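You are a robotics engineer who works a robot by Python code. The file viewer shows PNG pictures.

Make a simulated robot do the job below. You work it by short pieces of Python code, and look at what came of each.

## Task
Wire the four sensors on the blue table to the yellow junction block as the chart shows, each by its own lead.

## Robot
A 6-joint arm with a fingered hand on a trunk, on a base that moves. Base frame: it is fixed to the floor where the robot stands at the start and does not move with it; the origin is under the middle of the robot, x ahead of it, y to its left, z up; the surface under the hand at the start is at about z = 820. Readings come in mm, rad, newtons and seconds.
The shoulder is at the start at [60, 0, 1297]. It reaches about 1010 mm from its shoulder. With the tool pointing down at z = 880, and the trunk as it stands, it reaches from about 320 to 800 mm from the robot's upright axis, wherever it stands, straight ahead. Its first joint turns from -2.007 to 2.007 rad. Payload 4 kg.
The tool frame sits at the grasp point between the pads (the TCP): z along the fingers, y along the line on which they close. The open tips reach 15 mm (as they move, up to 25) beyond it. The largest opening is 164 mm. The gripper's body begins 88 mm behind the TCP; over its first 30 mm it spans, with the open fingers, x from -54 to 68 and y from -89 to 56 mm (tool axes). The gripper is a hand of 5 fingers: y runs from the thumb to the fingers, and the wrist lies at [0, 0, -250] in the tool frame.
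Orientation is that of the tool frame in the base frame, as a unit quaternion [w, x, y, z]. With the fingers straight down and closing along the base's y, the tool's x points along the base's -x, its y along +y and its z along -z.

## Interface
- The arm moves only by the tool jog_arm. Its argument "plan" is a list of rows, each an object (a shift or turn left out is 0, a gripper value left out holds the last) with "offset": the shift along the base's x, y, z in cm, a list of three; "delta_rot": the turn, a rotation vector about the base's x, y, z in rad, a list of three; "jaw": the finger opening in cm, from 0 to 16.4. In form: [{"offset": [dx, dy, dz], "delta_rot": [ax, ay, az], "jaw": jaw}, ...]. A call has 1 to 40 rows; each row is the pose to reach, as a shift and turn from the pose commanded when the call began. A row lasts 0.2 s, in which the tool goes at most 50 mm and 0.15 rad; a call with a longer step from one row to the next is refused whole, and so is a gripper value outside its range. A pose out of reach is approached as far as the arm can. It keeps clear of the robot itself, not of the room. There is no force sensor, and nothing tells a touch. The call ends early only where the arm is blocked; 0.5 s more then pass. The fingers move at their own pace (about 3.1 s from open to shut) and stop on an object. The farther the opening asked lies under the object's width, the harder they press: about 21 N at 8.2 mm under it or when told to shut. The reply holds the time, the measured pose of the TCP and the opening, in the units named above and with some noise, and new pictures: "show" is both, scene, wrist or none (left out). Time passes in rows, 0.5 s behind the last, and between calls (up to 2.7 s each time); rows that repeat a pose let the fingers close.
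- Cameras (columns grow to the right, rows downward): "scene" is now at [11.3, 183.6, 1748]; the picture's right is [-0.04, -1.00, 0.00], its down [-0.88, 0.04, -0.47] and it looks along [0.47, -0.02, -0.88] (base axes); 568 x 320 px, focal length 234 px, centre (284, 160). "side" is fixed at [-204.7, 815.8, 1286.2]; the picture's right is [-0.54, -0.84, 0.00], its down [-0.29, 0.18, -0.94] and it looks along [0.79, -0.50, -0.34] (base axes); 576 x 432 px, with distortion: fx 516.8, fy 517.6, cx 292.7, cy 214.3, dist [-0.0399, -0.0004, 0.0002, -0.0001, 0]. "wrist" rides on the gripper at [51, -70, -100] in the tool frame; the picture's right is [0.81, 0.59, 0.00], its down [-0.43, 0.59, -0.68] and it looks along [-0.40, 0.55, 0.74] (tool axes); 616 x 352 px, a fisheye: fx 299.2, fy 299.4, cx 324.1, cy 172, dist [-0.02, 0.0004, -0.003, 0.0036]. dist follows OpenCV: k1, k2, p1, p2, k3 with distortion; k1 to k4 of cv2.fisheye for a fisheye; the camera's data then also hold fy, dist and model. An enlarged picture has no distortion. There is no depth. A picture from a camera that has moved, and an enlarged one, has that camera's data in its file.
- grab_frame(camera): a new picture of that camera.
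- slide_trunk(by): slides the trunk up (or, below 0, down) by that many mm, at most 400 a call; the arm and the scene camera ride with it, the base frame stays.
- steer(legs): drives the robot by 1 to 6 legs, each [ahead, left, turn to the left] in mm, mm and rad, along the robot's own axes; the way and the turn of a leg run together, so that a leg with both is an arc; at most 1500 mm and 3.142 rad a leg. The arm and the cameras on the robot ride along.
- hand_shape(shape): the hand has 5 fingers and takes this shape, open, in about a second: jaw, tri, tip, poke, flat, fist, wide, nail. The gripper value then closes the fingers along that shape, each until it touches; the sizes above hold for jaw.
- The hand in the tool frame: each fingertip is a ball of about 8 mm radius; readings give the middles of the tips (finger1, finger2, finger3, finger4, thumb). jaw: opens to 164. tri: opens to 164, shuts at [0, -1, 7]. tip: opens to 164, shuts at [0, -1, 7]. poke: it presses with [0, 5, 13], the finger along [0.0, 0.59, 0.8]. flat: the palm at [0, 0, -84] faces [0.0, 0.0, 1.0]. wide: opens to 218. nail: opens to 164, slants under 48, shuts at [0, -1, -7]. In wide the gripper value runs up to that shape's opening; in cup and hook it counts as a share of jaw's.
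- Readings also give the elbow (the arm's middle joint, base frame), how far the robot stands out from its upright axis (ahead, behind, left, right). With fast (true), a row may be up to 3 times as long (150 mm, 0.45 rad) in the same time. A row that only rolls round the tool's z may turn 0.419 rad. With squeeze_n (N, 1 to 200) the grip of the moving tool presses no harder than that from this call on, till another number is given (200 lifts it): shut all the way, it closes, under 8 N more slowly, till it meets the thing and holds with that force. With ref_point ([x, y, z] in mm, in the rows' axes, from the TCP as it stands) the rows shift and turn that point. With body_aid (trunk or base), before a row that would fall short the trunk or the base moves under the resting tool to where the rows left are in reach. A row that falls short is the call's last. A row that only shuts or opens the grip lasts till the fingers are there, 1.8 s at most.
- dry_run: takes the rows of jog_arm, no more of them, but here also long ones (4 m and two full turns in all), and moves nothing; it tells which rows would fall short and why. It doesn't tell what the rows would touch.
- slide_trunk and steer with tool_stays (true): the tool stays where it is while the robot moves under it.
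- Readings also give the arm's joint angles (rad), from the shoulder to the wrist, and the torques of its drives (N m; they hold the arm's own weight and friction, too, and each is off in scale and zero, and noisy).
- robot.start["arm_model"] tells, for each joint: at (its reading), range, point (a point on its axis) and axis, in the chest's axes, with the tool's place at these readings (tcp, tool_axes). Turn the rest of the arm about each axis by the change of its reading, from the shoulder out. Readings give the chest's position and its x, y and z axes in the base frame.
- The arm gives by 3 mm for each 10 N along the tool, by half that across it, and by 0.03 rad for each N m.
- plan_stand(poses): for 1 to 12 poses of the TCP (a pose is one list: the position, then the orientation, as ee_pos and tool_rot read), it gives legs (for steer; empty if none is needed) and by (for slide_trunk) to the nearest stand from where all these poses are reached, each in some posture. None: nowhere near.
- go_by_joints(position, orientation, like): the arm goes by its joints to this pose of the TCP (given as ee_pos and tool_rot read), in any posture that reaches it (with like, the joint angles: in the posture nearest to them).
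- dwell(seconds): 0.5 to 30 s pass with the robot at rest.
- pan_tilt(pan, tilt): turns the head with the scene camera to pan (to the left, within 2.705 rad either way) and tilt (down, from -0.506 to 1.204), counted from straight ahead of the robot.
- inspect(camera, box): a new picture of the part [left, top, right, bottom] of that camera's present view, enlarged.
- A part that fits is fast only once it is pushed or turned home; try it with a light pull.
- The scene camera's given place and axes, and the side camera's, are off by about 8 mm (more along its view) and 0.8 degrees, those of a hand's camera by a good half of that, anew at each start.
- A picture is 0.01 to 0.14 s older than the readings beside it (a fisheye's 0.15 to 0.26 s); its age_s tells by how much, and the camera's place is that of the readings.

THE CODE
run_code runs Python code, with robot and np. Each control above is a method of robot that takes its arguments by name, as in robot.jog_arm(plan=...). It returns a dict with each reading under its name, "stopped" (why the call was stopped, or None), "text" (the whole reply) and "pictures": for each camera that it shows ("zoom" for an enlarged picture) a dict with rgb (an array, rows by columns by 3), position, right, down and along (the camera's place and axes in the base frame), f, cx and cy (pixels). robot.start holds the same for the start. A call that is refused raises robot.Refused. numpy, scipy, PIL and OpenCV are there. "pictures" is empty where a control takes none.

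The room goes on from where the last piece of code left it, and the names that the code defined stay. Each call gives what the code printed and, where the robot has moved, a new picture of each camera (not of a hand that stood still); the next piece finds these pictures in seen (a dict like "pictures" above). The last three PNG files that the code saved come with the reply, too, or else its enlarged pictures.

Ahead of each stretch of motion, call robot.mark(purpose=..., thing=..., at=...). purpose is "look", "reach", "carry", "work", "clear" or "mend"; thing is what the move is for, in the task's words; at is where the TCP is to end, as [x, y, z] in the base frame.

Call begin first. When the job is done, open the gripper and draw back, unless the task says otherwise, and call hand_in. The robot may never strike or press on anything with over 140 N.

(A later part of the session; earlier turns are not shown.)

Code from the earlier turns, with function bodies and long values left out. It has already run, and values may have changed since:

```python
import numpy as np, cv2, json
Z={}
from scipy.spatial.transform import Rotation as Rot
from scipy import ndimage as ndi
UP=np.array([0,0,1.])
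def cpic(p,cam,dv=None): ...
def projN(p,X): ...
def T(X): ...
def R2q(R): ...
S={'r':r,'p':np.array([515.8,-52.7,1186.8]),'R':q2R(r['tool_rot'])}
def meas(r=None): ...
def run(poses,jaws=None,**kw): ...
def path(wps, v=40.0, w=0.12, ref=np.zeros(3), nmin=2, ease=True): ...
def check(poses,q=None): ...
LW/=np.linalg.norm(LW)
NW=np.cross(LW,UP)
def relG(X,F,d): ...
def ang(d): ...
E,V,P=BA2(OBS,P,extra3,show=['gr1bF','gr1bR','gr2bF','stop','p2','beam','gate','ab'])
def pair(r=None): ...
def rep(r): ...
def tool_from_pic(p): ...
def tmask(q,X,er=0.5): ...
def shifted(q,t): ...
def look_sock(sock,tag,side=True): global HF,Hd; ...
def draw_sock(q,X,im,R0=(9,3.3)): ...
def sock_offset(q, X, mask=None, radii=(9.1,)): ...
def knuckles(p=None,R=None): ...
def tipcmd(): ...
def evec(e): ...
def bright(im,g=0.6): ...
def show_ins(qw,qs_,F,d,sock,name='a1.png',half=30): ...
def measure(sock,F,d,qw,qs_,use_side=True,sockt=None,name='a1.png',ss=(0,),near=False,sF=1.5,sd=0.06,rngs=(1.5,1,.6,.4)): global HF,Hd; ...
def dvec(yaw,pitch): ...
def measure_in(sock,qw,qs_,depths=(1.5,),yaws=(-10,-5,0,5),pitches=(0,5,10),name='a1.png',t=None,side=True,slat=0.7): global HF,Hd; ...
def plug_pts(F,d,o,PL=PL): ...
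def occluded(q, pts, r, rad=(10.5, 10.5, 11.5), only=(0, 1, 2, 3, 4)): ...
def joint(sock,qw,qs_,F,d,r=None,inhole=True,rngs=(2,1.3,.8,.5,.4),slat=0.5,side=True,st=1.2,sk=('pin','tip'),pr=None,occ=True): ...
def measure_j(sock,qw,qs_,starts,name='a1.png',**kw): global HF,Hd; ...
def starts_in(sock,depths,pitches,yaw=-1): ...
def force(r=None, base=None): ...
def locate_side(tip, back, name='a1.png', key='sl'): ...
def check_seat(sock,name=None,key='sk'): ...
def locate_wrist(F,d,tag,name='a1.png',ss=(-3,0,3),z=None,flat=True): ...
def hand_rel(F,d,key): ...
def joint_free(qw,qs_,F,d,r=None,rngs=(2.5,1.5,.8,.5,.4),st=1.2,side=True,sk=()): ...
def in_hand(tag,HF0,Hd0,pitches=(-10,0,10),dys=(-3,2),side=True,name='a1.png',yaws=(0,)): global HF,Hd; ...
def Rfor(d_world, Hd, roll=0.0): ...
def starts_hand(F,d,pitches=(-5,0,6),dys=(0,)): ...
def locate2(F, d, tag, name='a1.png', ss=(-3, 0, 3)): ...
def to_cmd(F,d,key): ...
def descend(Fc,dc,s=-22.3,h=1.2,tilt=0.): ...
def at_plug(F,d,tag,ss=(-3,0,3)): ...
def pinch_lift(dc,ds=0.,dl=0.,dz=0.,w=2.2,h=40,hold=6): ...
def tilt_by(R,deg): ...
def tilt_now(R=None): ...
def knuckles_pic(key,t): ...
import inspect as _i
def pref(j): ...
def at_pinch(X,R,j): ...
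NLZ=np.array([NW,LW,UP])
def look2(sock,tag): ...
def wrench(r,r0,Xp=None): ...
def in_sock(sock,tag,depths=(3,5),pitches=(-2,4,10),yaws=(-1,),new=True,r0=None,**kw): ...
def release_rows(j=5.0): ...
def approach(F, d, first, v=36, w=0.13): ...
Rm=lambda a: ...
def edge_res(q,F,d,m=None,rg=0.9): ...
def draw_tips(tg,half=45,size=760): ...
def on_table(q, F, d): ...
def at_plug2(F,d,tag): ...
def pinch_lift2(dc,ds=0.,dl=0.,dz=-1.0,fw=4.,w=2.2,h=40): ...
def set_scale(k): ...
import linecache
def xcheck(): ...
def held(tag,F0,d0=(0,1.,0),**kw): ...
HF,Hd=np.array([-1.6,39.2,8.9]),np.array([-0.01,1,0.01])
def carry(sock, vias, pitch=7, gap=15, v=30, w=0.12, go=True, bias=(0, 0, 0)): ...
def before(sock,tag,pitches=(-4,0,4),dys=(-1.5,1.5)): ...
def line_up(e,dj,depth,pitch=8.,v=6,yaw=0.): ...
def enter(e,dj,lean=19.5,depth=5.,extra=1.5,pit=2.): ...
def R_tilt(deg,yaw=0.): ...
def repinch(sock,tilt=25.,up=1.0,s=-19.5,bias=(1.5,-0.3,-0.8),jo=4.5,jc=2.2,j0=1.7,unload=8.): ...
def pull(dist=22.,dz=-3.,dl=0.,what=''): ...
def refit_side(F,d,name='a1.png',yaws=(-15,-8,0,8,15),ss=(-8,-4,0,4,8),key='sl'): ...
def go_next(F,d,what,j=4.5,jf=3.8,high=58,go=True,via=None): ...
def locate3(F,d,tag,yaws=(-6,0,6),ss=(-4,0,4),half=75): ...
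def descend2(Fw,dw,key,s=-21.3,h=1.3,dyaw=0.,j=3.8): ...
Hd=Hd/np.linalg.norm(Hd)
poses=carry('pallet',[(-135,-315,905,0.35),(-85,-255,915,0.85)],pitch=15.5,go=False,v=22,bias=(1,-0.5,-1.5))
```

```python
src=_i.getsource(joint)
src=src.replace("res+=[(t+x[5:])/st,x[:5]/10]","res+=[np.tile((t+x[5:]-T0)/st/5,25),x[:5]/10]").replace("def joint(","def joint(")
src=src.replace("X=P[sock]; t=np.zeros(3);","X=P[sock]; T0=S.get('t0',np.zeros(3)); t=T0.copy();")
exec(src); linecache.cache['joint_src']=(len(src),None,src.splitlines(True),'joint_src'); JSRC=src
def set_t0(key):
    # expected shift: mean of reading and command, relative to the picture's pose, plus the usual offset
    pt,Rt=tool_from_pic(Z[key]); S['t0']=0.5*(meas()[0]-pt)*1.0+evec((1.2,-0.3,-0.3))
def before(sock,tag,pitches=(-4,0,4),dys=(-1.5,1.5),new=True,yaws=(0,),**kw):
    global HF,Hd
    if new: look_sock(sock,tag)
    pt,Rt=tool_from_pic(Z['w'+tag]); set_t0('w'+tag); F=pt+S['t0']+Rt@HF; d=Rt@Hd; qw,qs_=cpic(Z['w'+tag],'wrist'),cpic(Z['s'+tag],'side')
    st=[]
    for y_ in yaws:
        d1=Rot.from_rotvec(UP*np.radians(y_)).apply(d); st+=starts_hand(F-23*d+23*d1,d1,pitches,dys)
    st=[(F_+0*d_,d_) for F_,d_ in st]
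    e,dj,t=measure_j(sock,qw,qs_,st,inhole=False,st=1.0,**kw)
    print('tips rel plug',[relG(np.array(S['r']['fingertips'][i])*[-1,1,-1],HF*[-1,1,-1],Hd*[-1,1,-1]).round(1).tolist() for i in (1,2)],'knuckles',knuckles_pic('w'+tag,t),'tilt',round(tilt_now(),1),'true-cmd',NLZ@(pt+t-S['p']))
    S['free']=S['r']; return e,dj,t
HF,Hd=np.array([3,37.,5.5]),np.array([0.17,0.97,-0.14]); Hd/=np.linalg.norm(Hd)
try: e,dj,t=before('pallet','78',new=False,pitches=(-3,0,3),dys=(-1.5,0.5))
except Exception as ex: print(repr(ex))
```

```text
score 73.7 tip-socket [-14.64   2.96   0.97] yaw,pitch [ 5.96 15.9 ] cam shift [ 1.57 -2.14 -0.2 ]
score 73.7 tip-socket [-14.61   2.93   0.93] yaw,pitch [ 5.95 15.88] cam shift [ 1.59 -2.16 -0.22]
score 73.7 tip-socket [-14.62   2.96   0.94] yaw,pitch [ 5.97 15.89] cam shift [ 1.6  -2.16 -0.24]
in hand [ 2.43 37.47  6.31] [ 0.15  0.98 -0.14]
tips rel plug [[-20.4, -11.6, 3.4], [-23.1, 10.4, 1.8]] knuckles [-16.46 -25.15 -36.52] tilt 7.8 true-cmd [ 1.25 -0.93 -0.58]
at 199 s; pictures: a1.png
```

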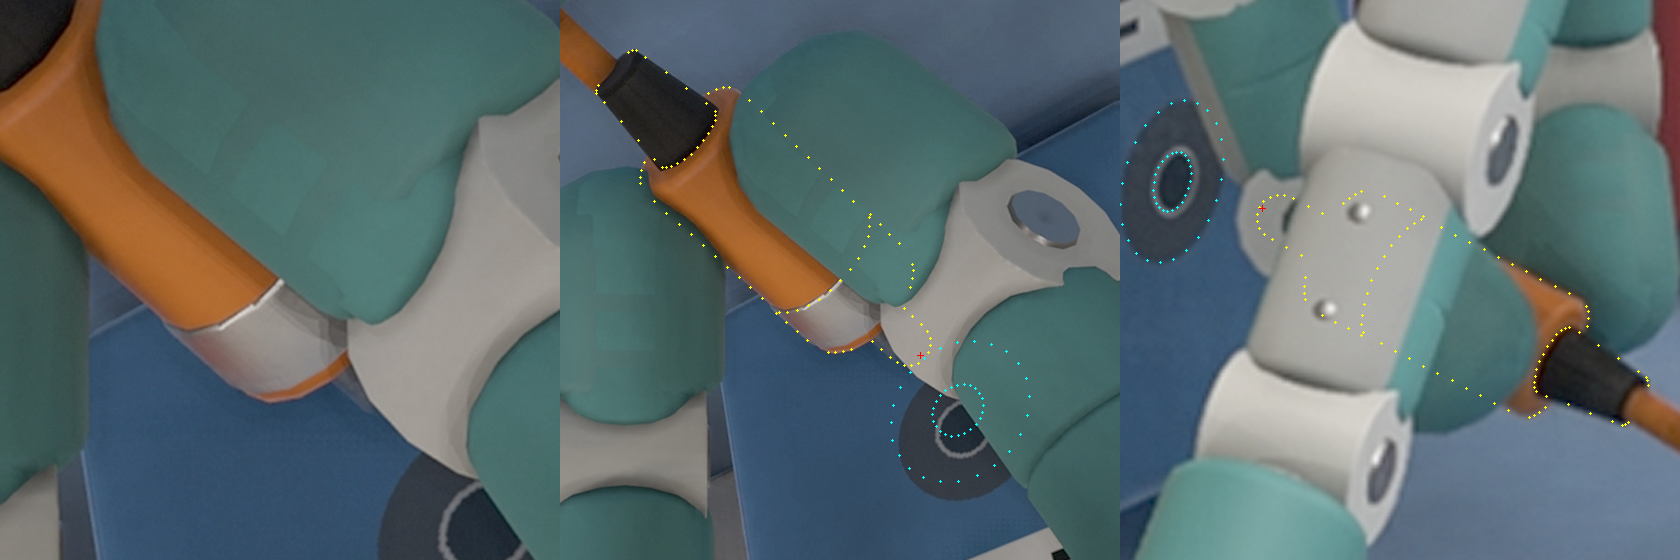

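```python
JSRC=JSRC.replace("t=T0.copy();","t=T0+S.get('ti',np.zeros(3));"); exec(JSRC)
def measure2(sock,tag,starts,inhole,st=1.8,tis=((0,0),(-2.5,0),(2.5,0),(0,2),(0,-2)),name='a1.png',rngs=(2,1.3,.8,.5,.4),**kw):
    # starts: plug poses; in the hand (moved with the camera's shift) or in the hole
    global HF,Hd
    qw,qs_=cpic(Z['w'+tag],'wrist'),cpic(Z['s'+tag],'side'); set_t0('w'+tag); X=P[sock]; res=[]
    v=X-qw['position']; v/=np.linalg.norm(v); e2=qw['down']-v*(qw['down']@v); e2/=np.linalg.norm(e2); e1=np.cross(e2,v)
    for a,b in tis:
        S['ti']=a*e2+b*e1
        for F0,d0 in starts: res.append(joint(sock,qw,qs_,F0+(0 if inhole else S['ti']),d0,inhole=inhole,st=st,rngs=rngs,**kw))
    S['ti']=np.zeros(3)
    res=[(sc-1.0*((t-S['t0'])**2).sum()/st**2,F,d,t) for sc,F,d,t in res]; res.sort(key=lambda x:-x[0]); shown=[]
    for sc,F,d,t in res:
        if all(np.linalg.norm(F-F_)>0.4 or np.linalg.norm(t-t_)>0.6 for F_,t_ in shown) and len(shown)<3:
            shown.append((F,t)); print('score',round(sc,1),'tip-socket',NLZ@(F+10*d-X),'yaw,pitch',ang(d),'shift',NLZ@(t-S['t0']))
    sc,F,d,t=res[0]; show_ins(shifted(qw,t),qs_,F,d,sock,name)
    pt,Rt=tool_from_pic(Z['w'+tag]); HF,Hd=Rt.T@(F-t-pt),Rt.T@d; ft=np.array(S['r']['fingertips'])
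    print('in hand',HF,Hd,'tips rel plug',[relG(pt+t+Rt@ft[i],F,d).round(1).tolist() for i in (1,2,4)])
    print('knuckles',knuckles_pic('w'+tag,t),'tilt',round(tilt_now(),1),'true-cmd',NLZ@(pt+t-S['p']))
    return NLZ@(F+10*d-X),d,t
def before(sock,tag,pitches=(-3,3),dys=(0,),new=True,yaws=(0,),**kw):
    if new: look_sock(sock,tag)
    pt,Rt=tool_from_pic(Z['w'+tag]); set_t0('w'+tag); F=pt+S['t0']+Rt@HF; d=Rt@Hd; st=[]
    for y_ in yaws:
        d1=Rot.from_rotvec(UP*np.radians(y_)).apply(d); st+=starts_hand(F-23*d+23*d1,d1,pitches,dys)
    S['free']=S['r']; return measure2(sock,tag,st,False,**kw)
import time; t_=time.time()
e,dj,t=before('pallet','78',new=False,pitches=(0,2)); print(time.time()-t_)
```

```text
score 73.5 tip-socket [-14.52   2.85   0.76] yaw,pitch [ 5.94 15.7 ] shift [ 0.35 -1.19 -0.47]
score 72.4 tip-socket [-14.21   2.39   0.68] yaw,pitch [ 5.96 15.9 ] shift [ 0.43 -1.5  -0.36]
score 71.5 tip-socket [-15.3    4.6    1.81] yaw,pitch [ 7.77 16.96] shift [ 3.7  -2.97 -4.71]
in hand [ 2.52 37.3   6.15] [ 0.15  0.98 -0.14] tips rel plug [[-20.3, -11.5, 3.1], [-23.0, 10.5, 1.6], [-56.1, -5.9, 6.1]]
knuckles [-16.17 -24.86 -36.23] tilt 7.8 true-cmd [ 1.54 -1.14 -0.9 ]
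12.561734437942505
at 199 s; pictures: a1.png
```

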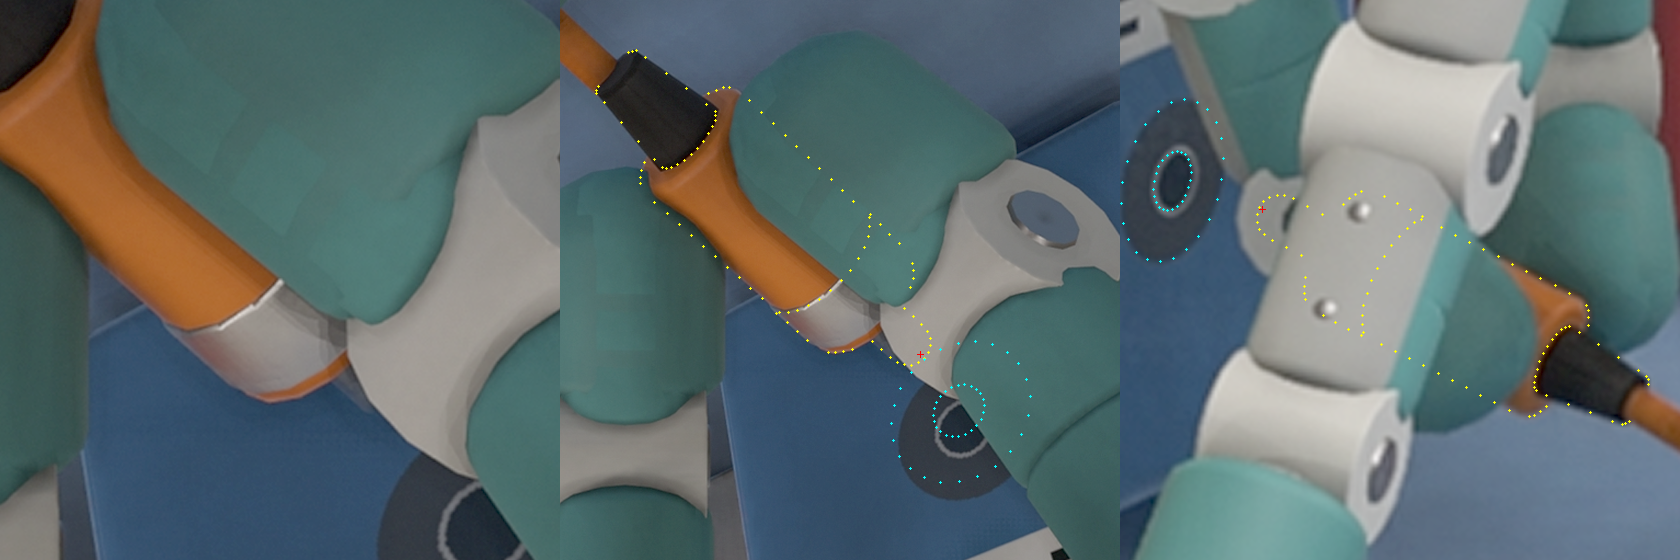

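```python
P0={k:v.copy() for k,v in P.items()}
def ring_only(sock,tag,X):
    # shift of the wrist camera, across its line of sight, that puts the ring and the hole on their pictures
    qw=cpic(Z['w'+tag],'wrist'); set_t0('w'+tag); v=X-qw['position']; v/=np.linalg.norm(v); e2=qw['down']-v*(qw['down']@v); e2/=np.linalg.norm(e2); e1=np.cross(e2,v)
    a=np.linspace(0,2*np.pi,72,endpoint=False)[:,None]; u=np.cos(a)*LW+np.sin(a)*UP; im=qw['rgb'].astype(float); best=[]
    occ=occluded(shifted(qw,S['t0']),X+9*u,S['r'+tag],rad=(11,11,10))
    def smp(q,Xs):
        uv=projN(q,Xs); return np.stack([ndi.map_coordinates(im[...,c],[uv[:,1],uv[:,0]],order=1,mode='nearest') for c in range(3)],1)
    for x in np.arange(-4,4.01,0.15):
        for y in np.arange(-4,4.01,0.15):
            q=shifted(qw,S['t0']+x*e1+y*e2); g=np.linalg.norm(smp(q,X+9.4*u)-smp(q,X+8.7*u),axis=1)
            best.append((np.minimum(g,25)[~occ].sum(),x,y))
    best.sort(reverse=True); return best[0],e1,e2
b_,e1,e2=ring_only('pallet','78',P['pallet']); print(b_,NLZ@e1,NLZ@e2)
sv=P0['pallet']-cpic(Z['s78'],'side')['position']; sv/=np.linalg.norm(sv); print('side ray',NLZ@sv)
qw=cpic(Z['w78'],'wrist'); pt,Rt=tool_from_pic(Z['w78']); H0=(HF.copy(),Hd.copy())
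for lam in (0,2.5,5):
    P['pallet']=P0['pallet']+lam*sv; HF,Hd=H0; print('lam',lam,T(P['pallet']))
    yy=b_[2]+lam*(sv@e2); xx=b_[1]+lam*(sv@e1); print('  ring needs',xx,yy)
    e,dj,t=before('pallet','78',new=False,pitches=(0,),tis=((yy,xx),),name='a%d.png'%(1+int(lam/2.5)))
P['pallet']=P0['pallet'].copy()
```

```text
(np.float64(800.0), np.float64(-1.7500000000000013), np.float64(-1.7500000000000013)) [0.47 0.85 0.23] [ 0.37 -0.43  0.83]
side ray [ 0.58 -0.74 -0.34]
lam 0 [  -0.37 -200.93  865.7 ]
  ring needs -1.7500000000000013 -1.7500000000000013
score 78.4 tip-socket [-17.06   3.57  -0.14] yaw,pitch [ 5.32 14.  ] shift [-0.92 -1.08 -2.13]
in hand [ 3.18 36.07  4.93] [ 0.14  0.98 -0.11] tips rel plug [[-19.5, -10.4, 1.2], [-21.9, 11.6, -0.4], [-55.3, -4.5, 3.1]]
knuckles [-17.44 -26.14 -37.51] tilt 7.8 true-cmd [ 0.27 -1.03 -2.56]
lam 2.5 [   1.08 -202.77  864.84]
  ring needs -2.838435988937598 -1.1429596964245585
score 74.3 tip-socket [-17.47   3.64  -0.  ] yaw,pitch [ 5.31 14.21] shift [-0.23 -2.58 -2.53]
in hand [ 2.92 36.4   5.33] [ 0.14  0.98 -0.11] tips rel plug [[-19.7, -10.7, 1.7], [-22.2, 11.3, 0.1], [-55.5, -4.8, 3.7]]
knuckles [-16.75 -25.45 -36.81] tilt 7.8 true-cmd [ 0.96 -2.54 -2.96]
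lam 5 [   2.54 -204.61  863.98]
  ring needs -3.9268719778751953 -0.5359193928491157
score 72.8 tip-socket [-18.29   3.84   0.3 ] yaw,pitch [ 5.33 14.61] shift [-0.16 -3.83 -2.6 ]
in hand [ 2.54 36.93  5.96] [ 0.14  0.98 -0.12] tips rel plug [[-20.1, -11.2, 2.5], [-22.6, 10.8, 0.9], [-55.9, -5.3, 4.8]]
knuckles [-16.69 -25.38 -36.75] tilt 7.8 true-cmd [ 1.02 -3.78 -3.04]
at 199 s; pictures: a1.png, a2.png, a3.png
```

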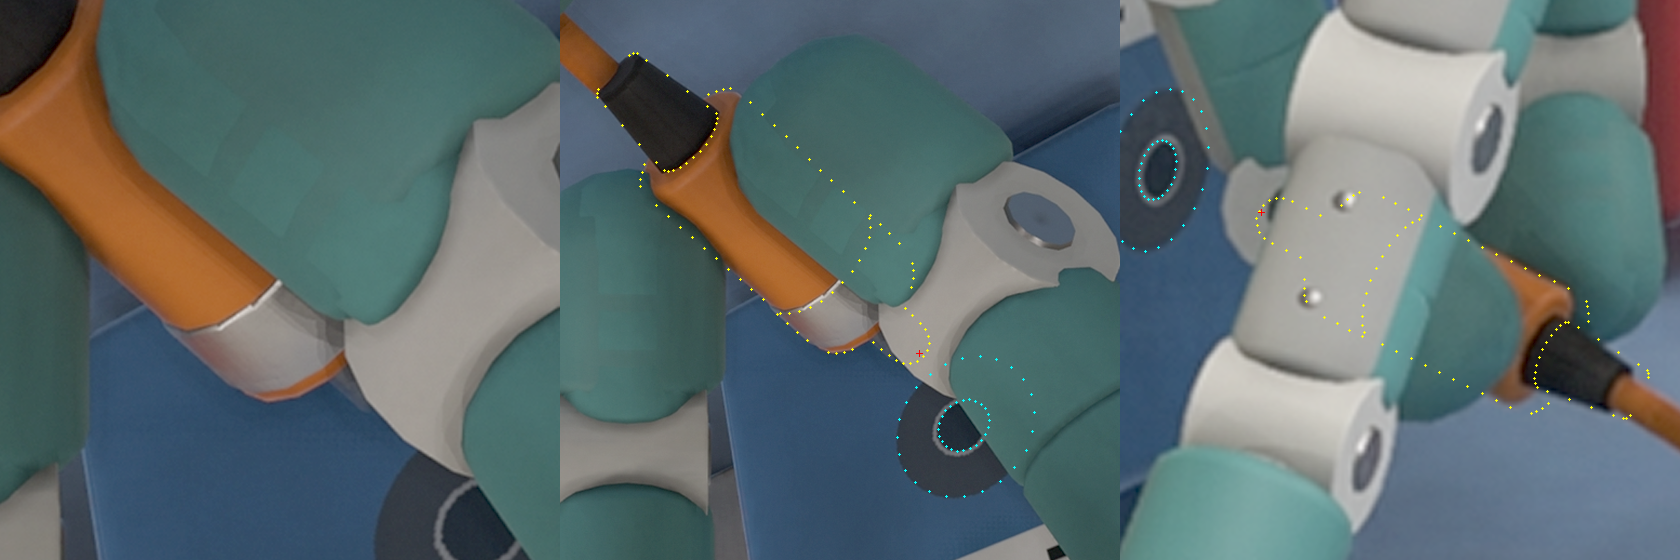

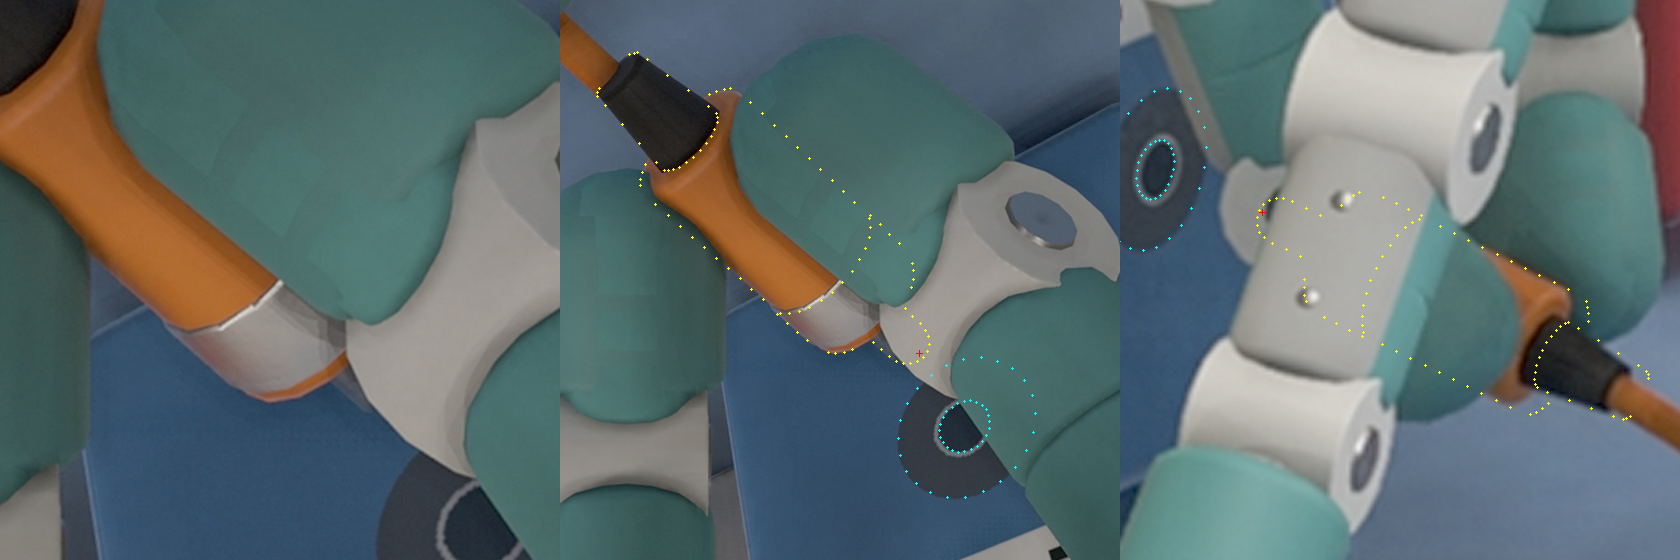

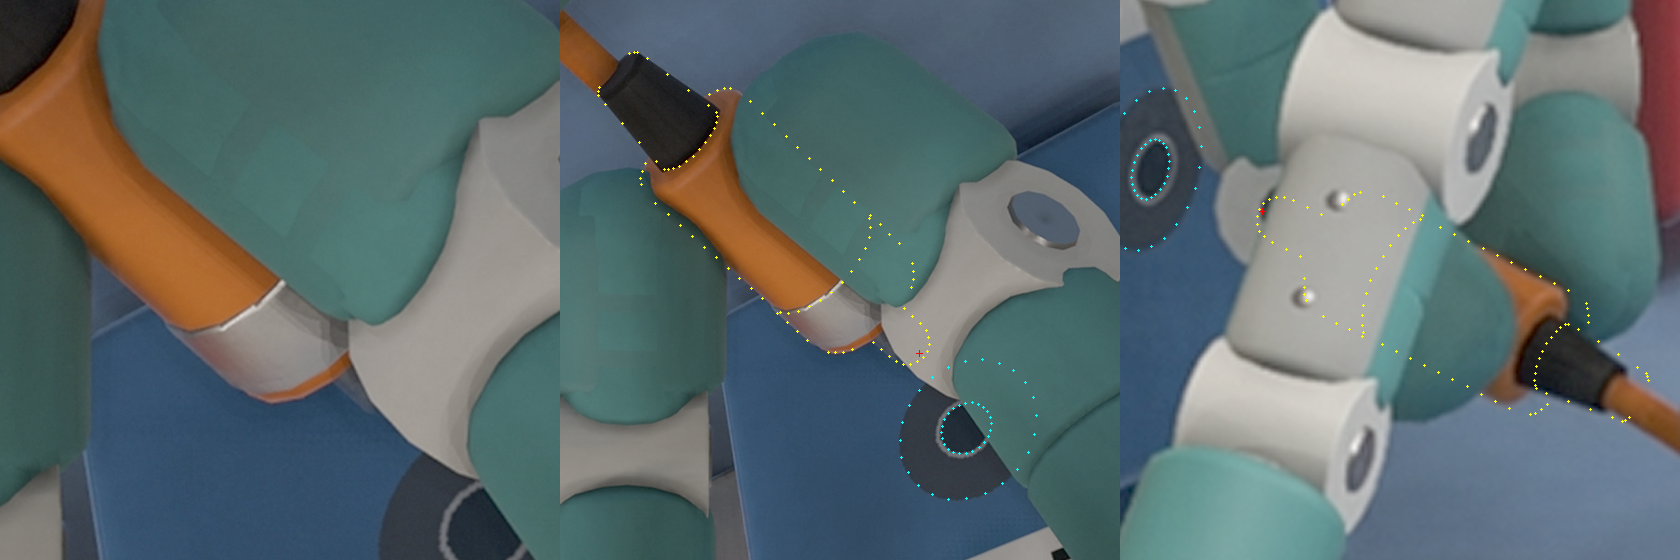

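```python
r=robot.dwell(seconds=0.5); rep(r); HF,Hd=H0
look_sock('pallet','79'); print({k:v for k,v in Z['w79'].items() if k!='rgb'})
b_,e1,e2=ring_only('pallet','79',P['pallet']); print(b_)
e,dj,t=before('pallet','79',new=False,pitches=(-2,1),tis=((b_[2],b_[1]),(0,0)))
```

```text
t 199.2 stopped None tcp(T) [ -63.81 -199.08  865.9 ] err [ 0.07 -0.54  0.22] rot err mrad [ 0.7  -1.82 -1.82] w 22.8
  q [-0.29  0.86  0.    1.28  0.02  0.87 -0.04] tq [  1.42 -22.93  -0.04  -9.42   0.05  -0.29   0.  ] chest z 1097.3
  tips f2,f3,th [[12.1, 14.9, 6.9], [-10.9, 15.2, 5.3], [-0.3, -19.3, 7.8]]
{'position': array([626.6, 222.3, 955.8]), 'right': array([0.31, 0.95, 0.09]), 'down': array([ 0.61, -0.27,  0.75]), 'along': array([ 0.73, -0.17, -0.66]), 'f': 1254.6, 'cx': 91.2, 'cy': 227.9, 'age_s': 0.207}
(np.float64(816.0129473860854), np.float64(-0.550000000000002), np.float64(0.04999999999999716))
score 96.4 tip-socket [-14.18   1.92   0.95] yaw,pitch [ 3.85 15.63] shift [ 0.79 -1.16 -0.58]
in hand [ 1.94 37.42  6.  ] [ 0.12  0.98 -0.13] tips rel plug [[-21.1, -12.7, 1.9], [-23.3, 10.1, 3.9], [-56.3, -4.5, 5.8]]
knuckles [-17.05 -25.34 -36.19] tilt 7.8 true-cmd [ 1.79 -1.13 -0.93]
at 199 s; pictures: scene, wrist, side, a1.png
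```

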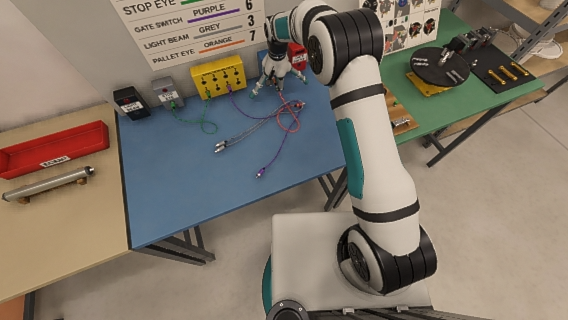

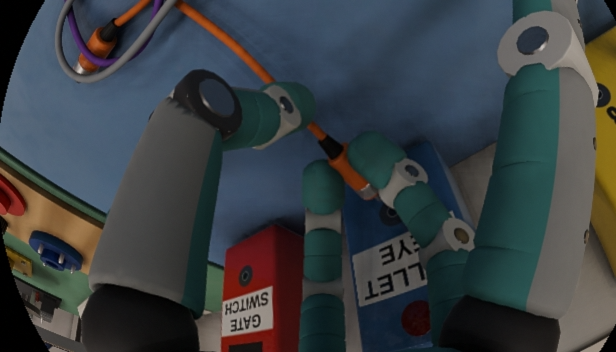

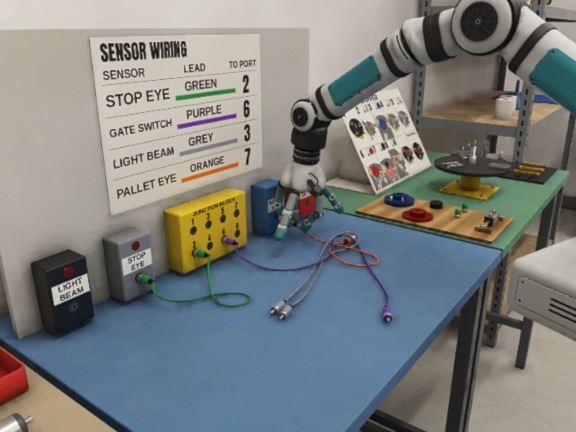

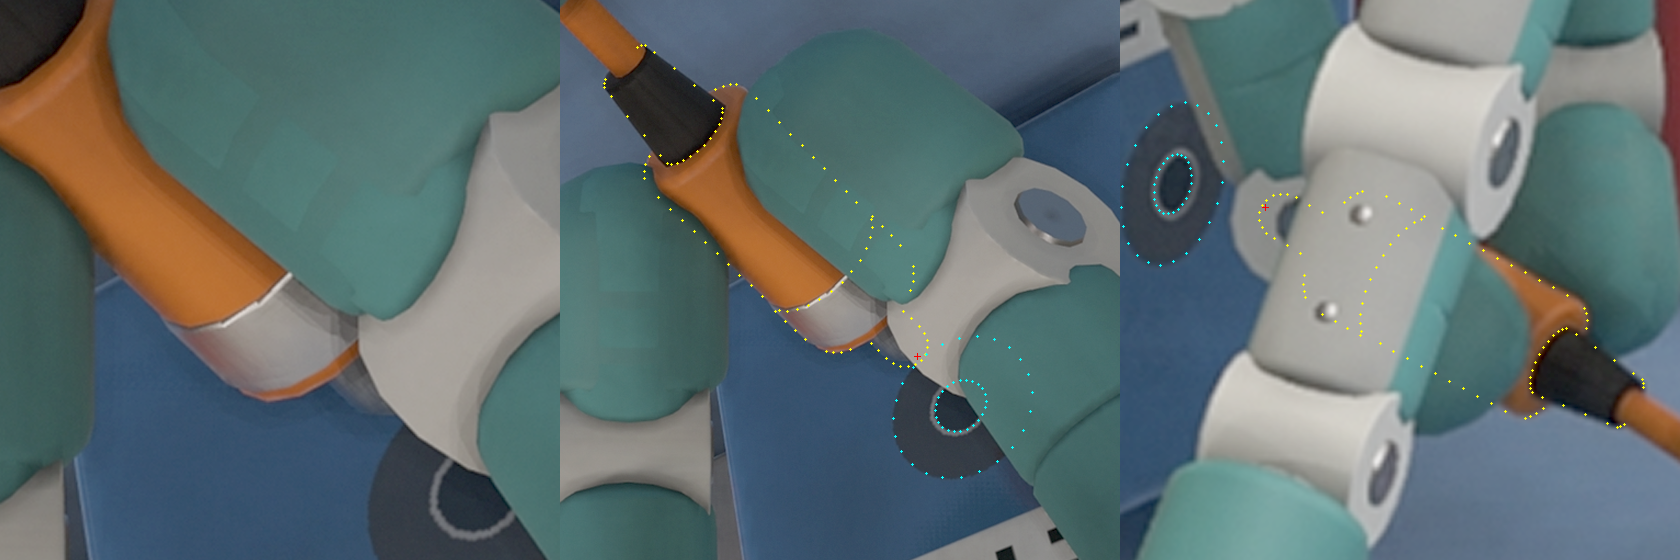

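```python
_path0=path
def path(wps,v=40.,w=0.12,ref=np.zeros(3),nmin=2,ease=True):
    out=_path0(wps,v,w,ref,nmin,ease)
    # end with a short row, so that the arm is at rest when the next picture is taken
    if len(out)>1 and np.linalg.norm(out[-1][0]-out[-2][0])>3:
        (pa,Ra_),(pb,Rb_)=out[-2],out[-1]; rv_=Rot.from_matrix(Rb_@Ra_.T).as_rotvec(); k=1-min(0.2,1.2/np.linalg.norm(pb-pa))
        out=out[:-1]+[(pa+k*(pb-pa),Rot.from_rotvec(rv_*k).as_matrix()@Ra_),out[-1]]
    return out
r=line_up(e,dj,-2.0,pitch=16.5,yaw=4.5)
```

```text
knuckles [ -7.58 -15.32 -25.82]
t 200.3 stopped None tcp(T) [ -50.67 -201.09  864.  ] err [ 0.99 -0.09 -0.01] rot err mrad [-0.03  5.75 -4.15] w 22.3
  q [-0.28  0.89  0.    1.23  0.03  0.88 -0.06] tq [  1.14 -24.25   0.19  -9.8   -0.03  -0.37  -0.07] chest z 1097.3
  tips f2,f3,th [[11.9, 16.0, 6.9], [-10.7, 14.7, 6.8], [-0.3, -19.3, 7.8]]
at 200 s; pictures: scene, wrist, side
```

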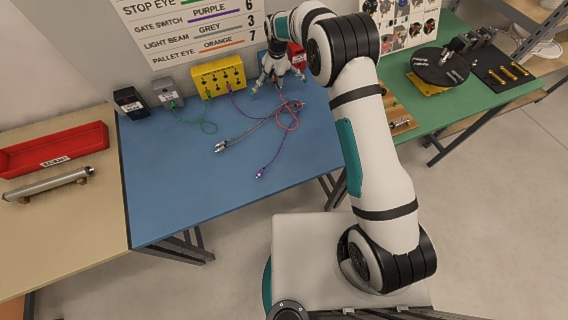

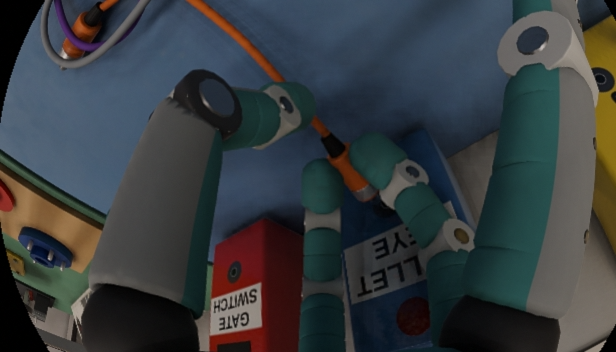

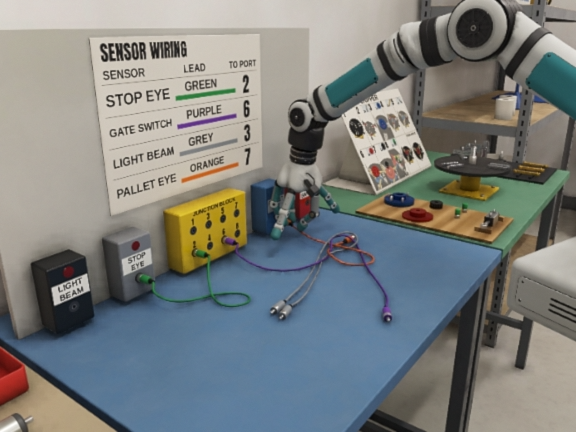

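```python
def before2(sock,tag,pitches=(-2,2),**kw):
    look_sock(sock,tag); b_,_,_=ring_only(sock,tag,P[sock]); print('ring',np.round(b_,2))
    return before(sock,tag,new=False,pitches=pitches,tis=((b_[2],b_[1]),(0,0)),**kw)
e,dj,t=before2('pallet','80')
```

```text
ring [778.8  -1.   -0.1]
score 84.2 tip-socket [-1.18 -4.87 -0.7 ] yaw,pitch [-2.8  16.85] shift [ 0.35 -1.2  -0.68]
in hand [-1.11 38.27  6.77] [-0.    0.99 -0.15] tips rel plug [[-22.0, -12.9, 3.4], [-23.3, 9.7, 3.3], [-57.1, -0.7, 7.5]]
knuckles [ -4.71 -12.38 -22.94] tilt 8.7 true-cmd [ 1.78 -1.55 -0.76]
at 200 s; pictures: a1.png
```

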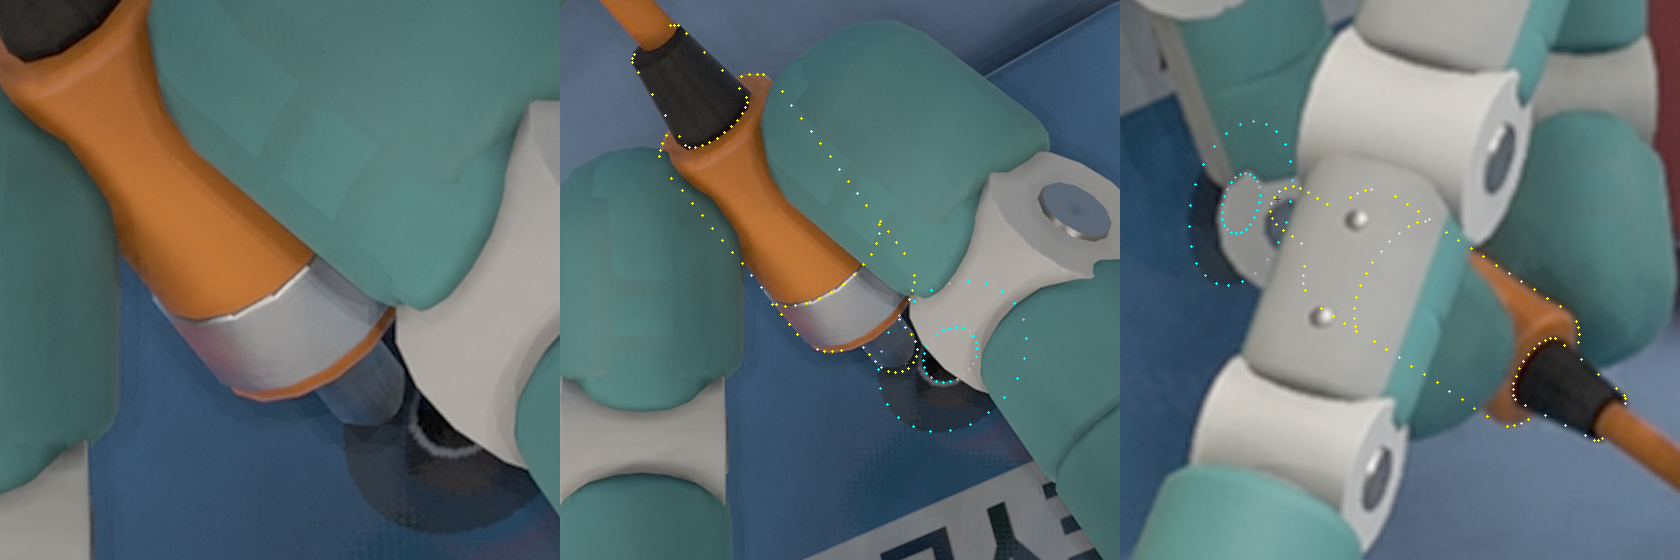

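```python
e[1]=-4.6
r=line_up(e,dj,-1.6,pitch=17,yaw=0,v=2.5)
```

```text
knuckles [ -8.85 -15.85 -25.81]
t 201.2 stopped None tcp(T) [ -51.35 -200.08  865.1 ] err [ 0.81 -1.32  0.52] rot err mrad [-3.53  1.01 -4.43] w 22.3
  q [-0.28  0.89  0.    1.23  0.04  0.87 -0.11] tq [  1.65 -23.39  -0.23 -10.01  -0.03  -0.31   0.01] chest z 1097.3
  tips f2,f3,th [[10.7, 15.9, 7.4], [-10.7, 14.7, 6.8], [-0.3, -19.3, 7.8]]
at 201 s; pictures: scene, wrist, side
```

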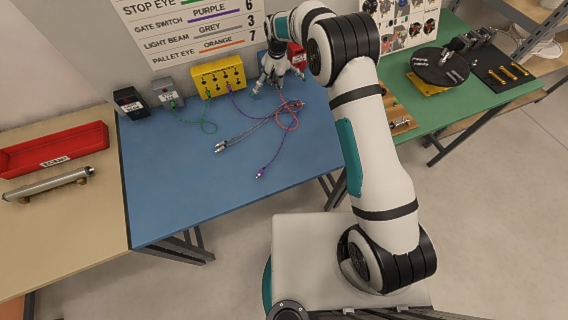

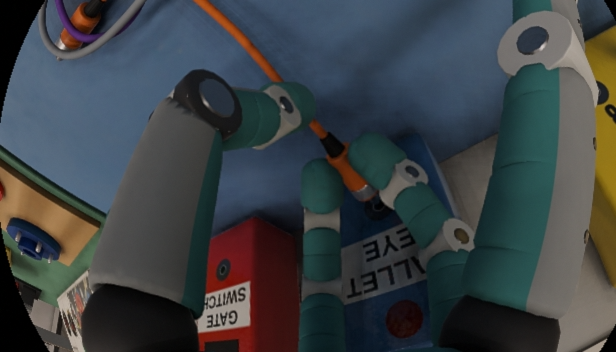

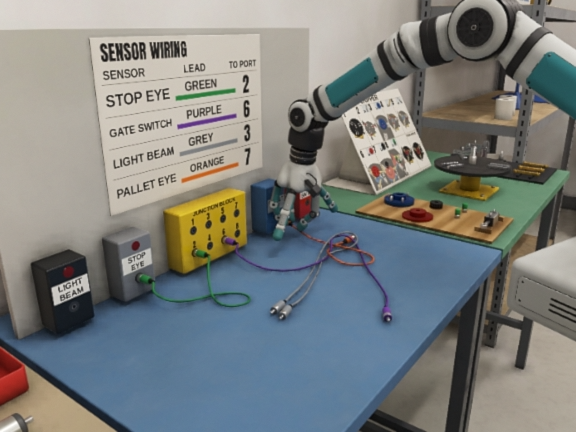

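```python
e,dj,t=before2('pallet','81')
```

```text
ring [862.44  -0.25  -0.85]
score 90.4 tip-socket [-2.05  0.17  0.13] yaw,pitch [ 0.14 16.28] shift [-0.52  0.15 -0.69]
in hand [-0.98 37.42  6.33] [-0.    0.99 -0.13] tips rel plug [[-21.5, -11.6, 1.9], [-22.6, 9.8, 2.4], [-56.4, -0.6, 6.0]]
knuckles [ -7.08 -13.99 -23.62] tilt 8.8 true-cmd [ 2.18 -1.3  -0.96]
at 201 s; pictures: a1.png
```

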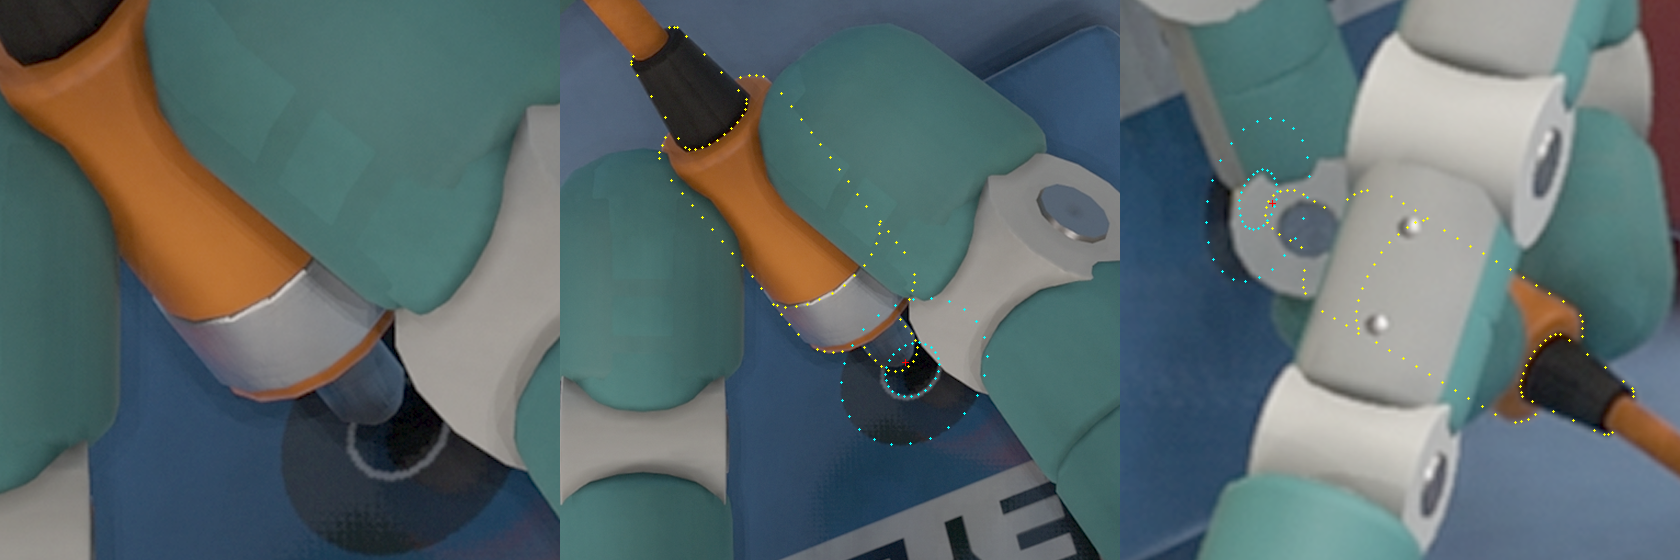

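```python
ref=pair().copy(); X0=S['p']+S['R']@ref; R0=S['R']
seq=[((2,0,0.4),0),((4.2,0,0.6),0.3),((6,0,1.2),1.0),((7,0,3.0),2.0),((7.8,0,5.2),3.0),((8.6,0,7.4),4.0),((9.2,0,8.8),4.8),((9.4,0,9.2),5)]
poses=[(X0+evec(e_)-tilt_by(R0,a_)@ref,tilt_by(R0,a_)) for e_,a_ in seq]; print([knuckles(*p_)[0].round(1) for p_ in poses])
robot.mark(purpose='work',thing='orange plug into the pallet eye',at=poses[-1][0].tolist())
r=run(poses); print(wrench(r,S['free']))
```

```text
[np.float64(-7.3), np.float64(-5.3), np.float64(-4.1), np.float64(-4.0), np.float64(-4.1), np.float64(-4.1), np.float64(-4.2), np.float64(-4.2)]
t 203.5 stopped None tcp(T) [ -44.31 -199.02  870.5 ] err [-1.21 -0.25 -1.85] rot err mrad [-2.01  6.18  2.32] w 21.2
  q [-0.28  0.85  0.    1.29  0.05  0.77 -0.13] tq [  0.95 -25.31   0.44 -12.22   0.21  -1.72  -0.1 ] chest z 1097.6
  tips f2,f3,th [[10.5, 13.3, 6.5], [-10.8, 14.2, 6.4], [-0.1, -20.9, 6.5]]
(array([5.62, 0.66, 0.24]), array([ 0.05, -0.48,  0.29,  0.02, -0.04, -0.1 ]))
at 204 s; pictures: scene, wrist, side
```

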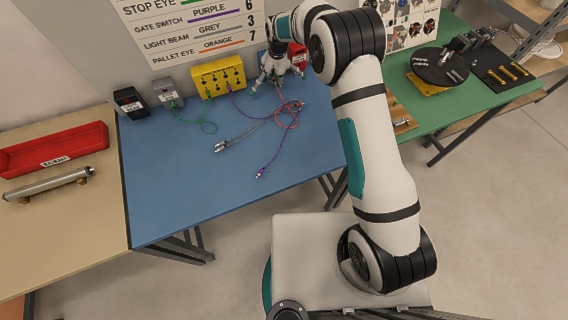

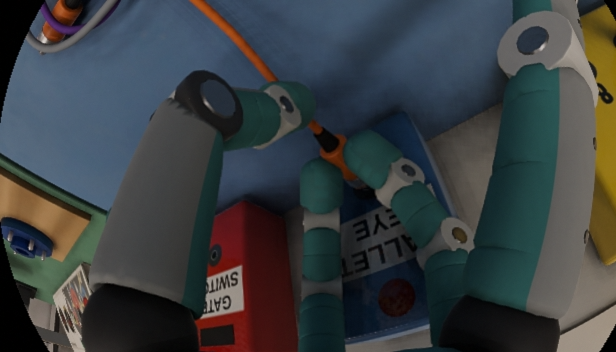

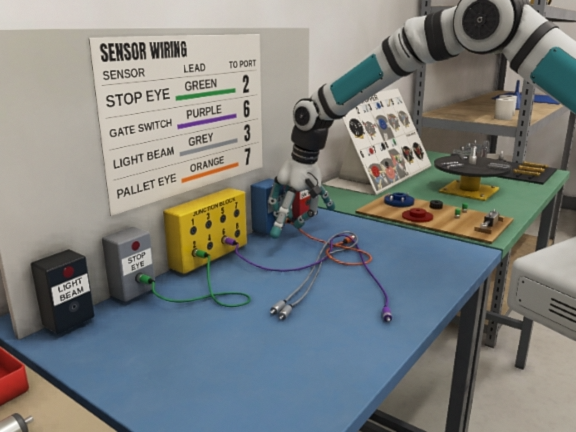

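```python
def in_sock2(sock,tag,depths=(3,5),pitches=(4,9),yaws=(0,),r0=None,new=True,**kw):
    if new: look2(sock,tag)
    b_,_,_=ring_only(sock,tag,P[sock]); print('ring',np.round(b_,2))
    st=[(P[sock]+(dp-10)*dvec(y_,p_),dvec(y_,p_)) for dp in depths for p_ in pitches for y_ in yaws]
    e,dj,t=measure2(sock,tag,st,True,tis=((b_[2],b_[1]),(0,0)),slat=0.2,rngs=(1.6,1,.6,.4,.4),**kw)
    if r0 is not None: print('force',wrench(S['r'],r0)[0])
    return e,dj,t
e,dj,t=in_sock2('pallet','82',pitches=(5,9,13),r0=S['free'])
```

```text
ring [662.27   0.2    0.35]
score 92.6 tip-socket [4.02 0.   0.49] yaw,pitch [-1.45  8.19] shift [ 0.6  -0.26  0.1 ]
score 58.0 tip-socket [0.88 0.08 0.17] yaw,pitch [-3.71  2.33] shift [ 2.07 -0.86 -0.78]
score 53.6 tip-socket [ 3.99  0.31 -1.39] yaw,pitch [1.28 1.14] shift [ 1.   -0.43 -0.14]
in hand [-1.66 33.71 13.86] [-0.04  1.    0.09] tips rel plug [[-21.4, -11.3, 5.7], [-19.8, 10.0, 5.5], [-55.1, 0.5, 2.4]]
knuckles [ -2.9   -8.14 -17.24] tilt 13.8 true-cmd [ 0.84 -0.79 -1.87]
force [5.62 0.66 0.24]
at 204 s; pictures: a1.png
```

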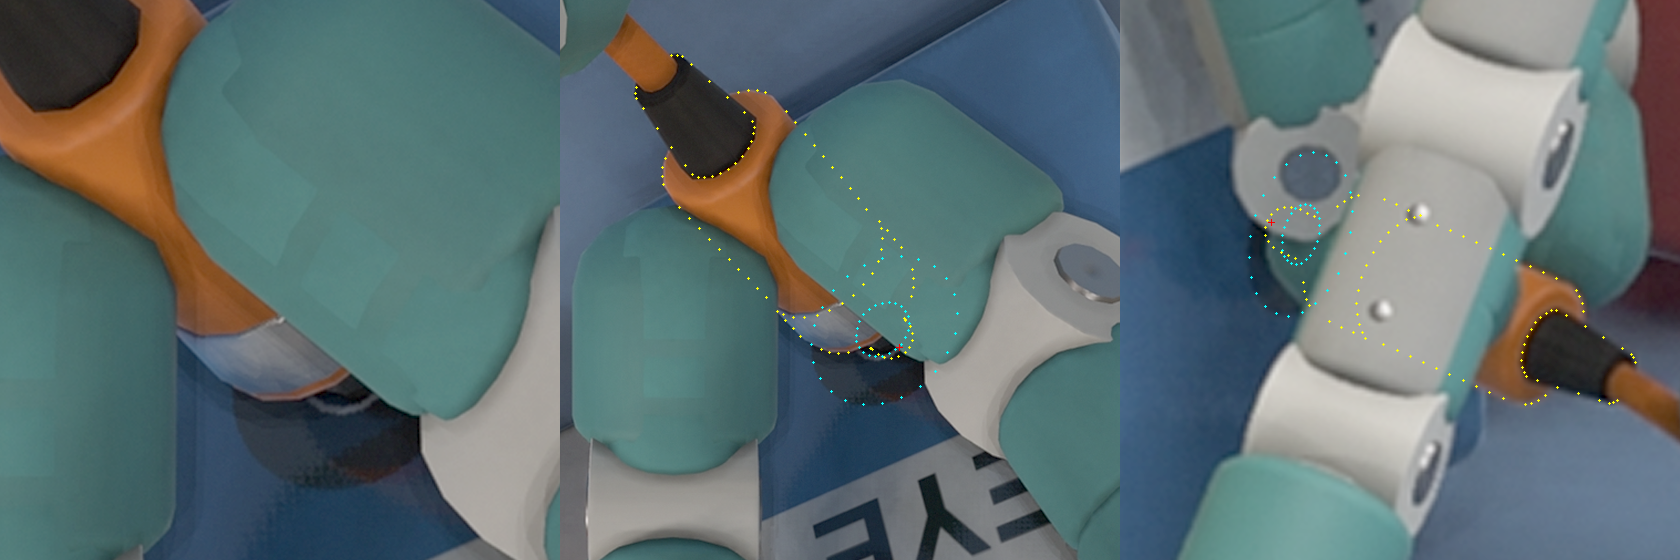

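```python
def tref(j): return np.array([0,-19.0+(2.2-j)*5.1,6.9])
def to_thumb(sock,e,dj,bias,tilt=34.,Nth=-46.0,zth=None,mid=24.):
    # lean back about the pinch, then bring the thumb onto the end of the boot while the pair slides off
    R0=S['R']; t0_=tilt_now(); Xp=S['p']+R0@pref(2.2); Rm_=tilt_by(R0,mid-t0_); R1=tilt_by(R0,tilt-t0_)
    tail=P[sock]+evec(e)-48*dj; zth=-4.5 if zth is None else zth
    Xt=P[sock]+Nth*NW+zth*UP+0.5*((tail-P[sock])@LW)*LW-evec(bias)
    poses=[at_pinch(Xp+0.4*a*NW+0.3*a*UP,tilt_by(R0,(mid-t0_)*a/3),2.2) for a in (0.6,1.7,3)]
    Ta=poses[-1][0]+Rm_@tref(2.2); print('thumb from',NLZ@(Ta-P[sock]),'to',NLZ@(Xt-P[sock]),'tail',NLZ@(tail-P[sock]))
    js=[2.2,1.7,1.7,1.7,1.7]
    for a,j in zip((0.25,0.5,0.75,0.93,1),js):
        R_=tilt_by(R0,mid-t0_+(tilt-mid)*a); poses.append((Ta+a*(Xt-Ta)-R_@tref(j),R_))
    check(poses); return run(poses,[None]*4+[1.7]+[None]*3,squeeze_n=6)
r=to_thumb('pallet',e,dj,(2.0,-1.0,-1.0)); print(wrench(r,S['free']))
```

```text
thumb from [-56.34   2.14  -9.44] to [-48.    1.6  -3.5] tail [-43.48   1.2   -6.35]
8 rows; q min [-0.28  0.71  0.    1.33  0.06  0.22 -0.4 ] max [-0.27  0.83  0.    1.63  0.32  0.7  -0.13] step [0.   0.03 0.   0.08 0.06 0.12 0.06]
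t 206.2 stopped None tcp(T) [ -38.73 -199.53  874.7 ] err [-0.14 -0.22 -2.42] rot err mrad [-1.42  5.84 -4.13] w 19.4
  q [-0.27  0.71  0.    1.63  0.3   0.22 -0.38] tq [  1.7  -21.45   0.   -10.37   0.    -1.36   0.1 ] chest z 1097.6
  tips f2,f3,th [[6.8, 10.2, 4.3], [-8.3, 9.7, 4.0], [0.2, -15.0, 4.6]]
(array([ 8.7 , -0.89, -6.24]), array([-0.17, -0.68,  0.76,  0.  , -0.15,  0.08]))
at 206 s; pictures: scene, wrist, side
```

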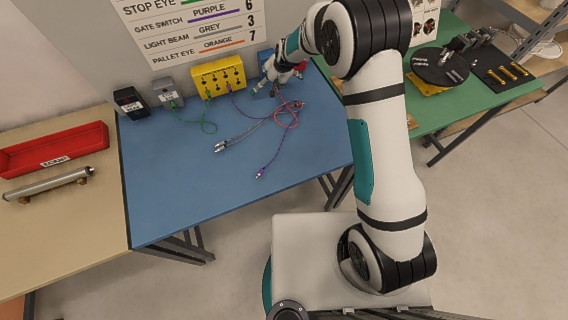

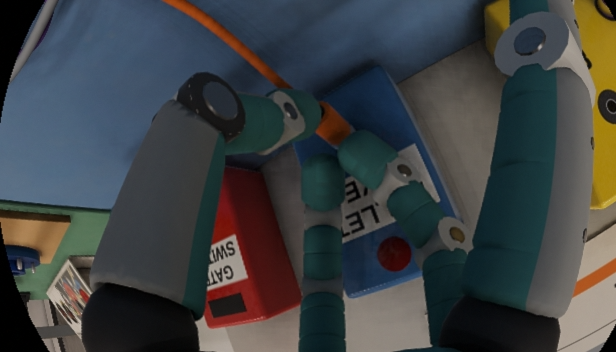

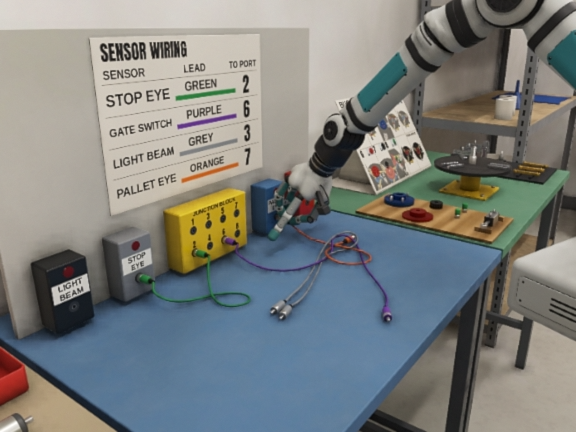

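```python
e,dj,t=in_sock2('pallet','83',depths=(4.5,6),pitches=(0,4,8),r0=S['free'])
```

```text
ring [0.   3.95 3.95]
score 24.2 tip-socket [4.29 0.11 1.07] yaw,pitch [ 1.24 14.1 ] shift [ 0.56 -1.13  2.12]
score 18.2 tip-socket [4.76 0.31 1.33] yaw,pitch [ 3.65 15.45] shift [-0.51 -2.44 -0.65]
score 17.9 tip-socket [4.86 0.35 1.38] yaw,pitch [ 4.19 15.8 ] shift [ 0.69 -1.09  2.88]
in hand [-0.19 18.95 28.78] [0.01 0.94 0.33] tips rel plug [[-16.4, -7.1, 20.2], [-17.1, 8.0, 20.2], [-40.1, -0.8, 11.4]]
knuckles [-17.69 -13.46 -17.11] tilt 34.0 true-cmd [ 1.1  -1.97  0.68]
force [ 8.7  -0.89 -6.24]
at 206 s; pictures: a1.png
```

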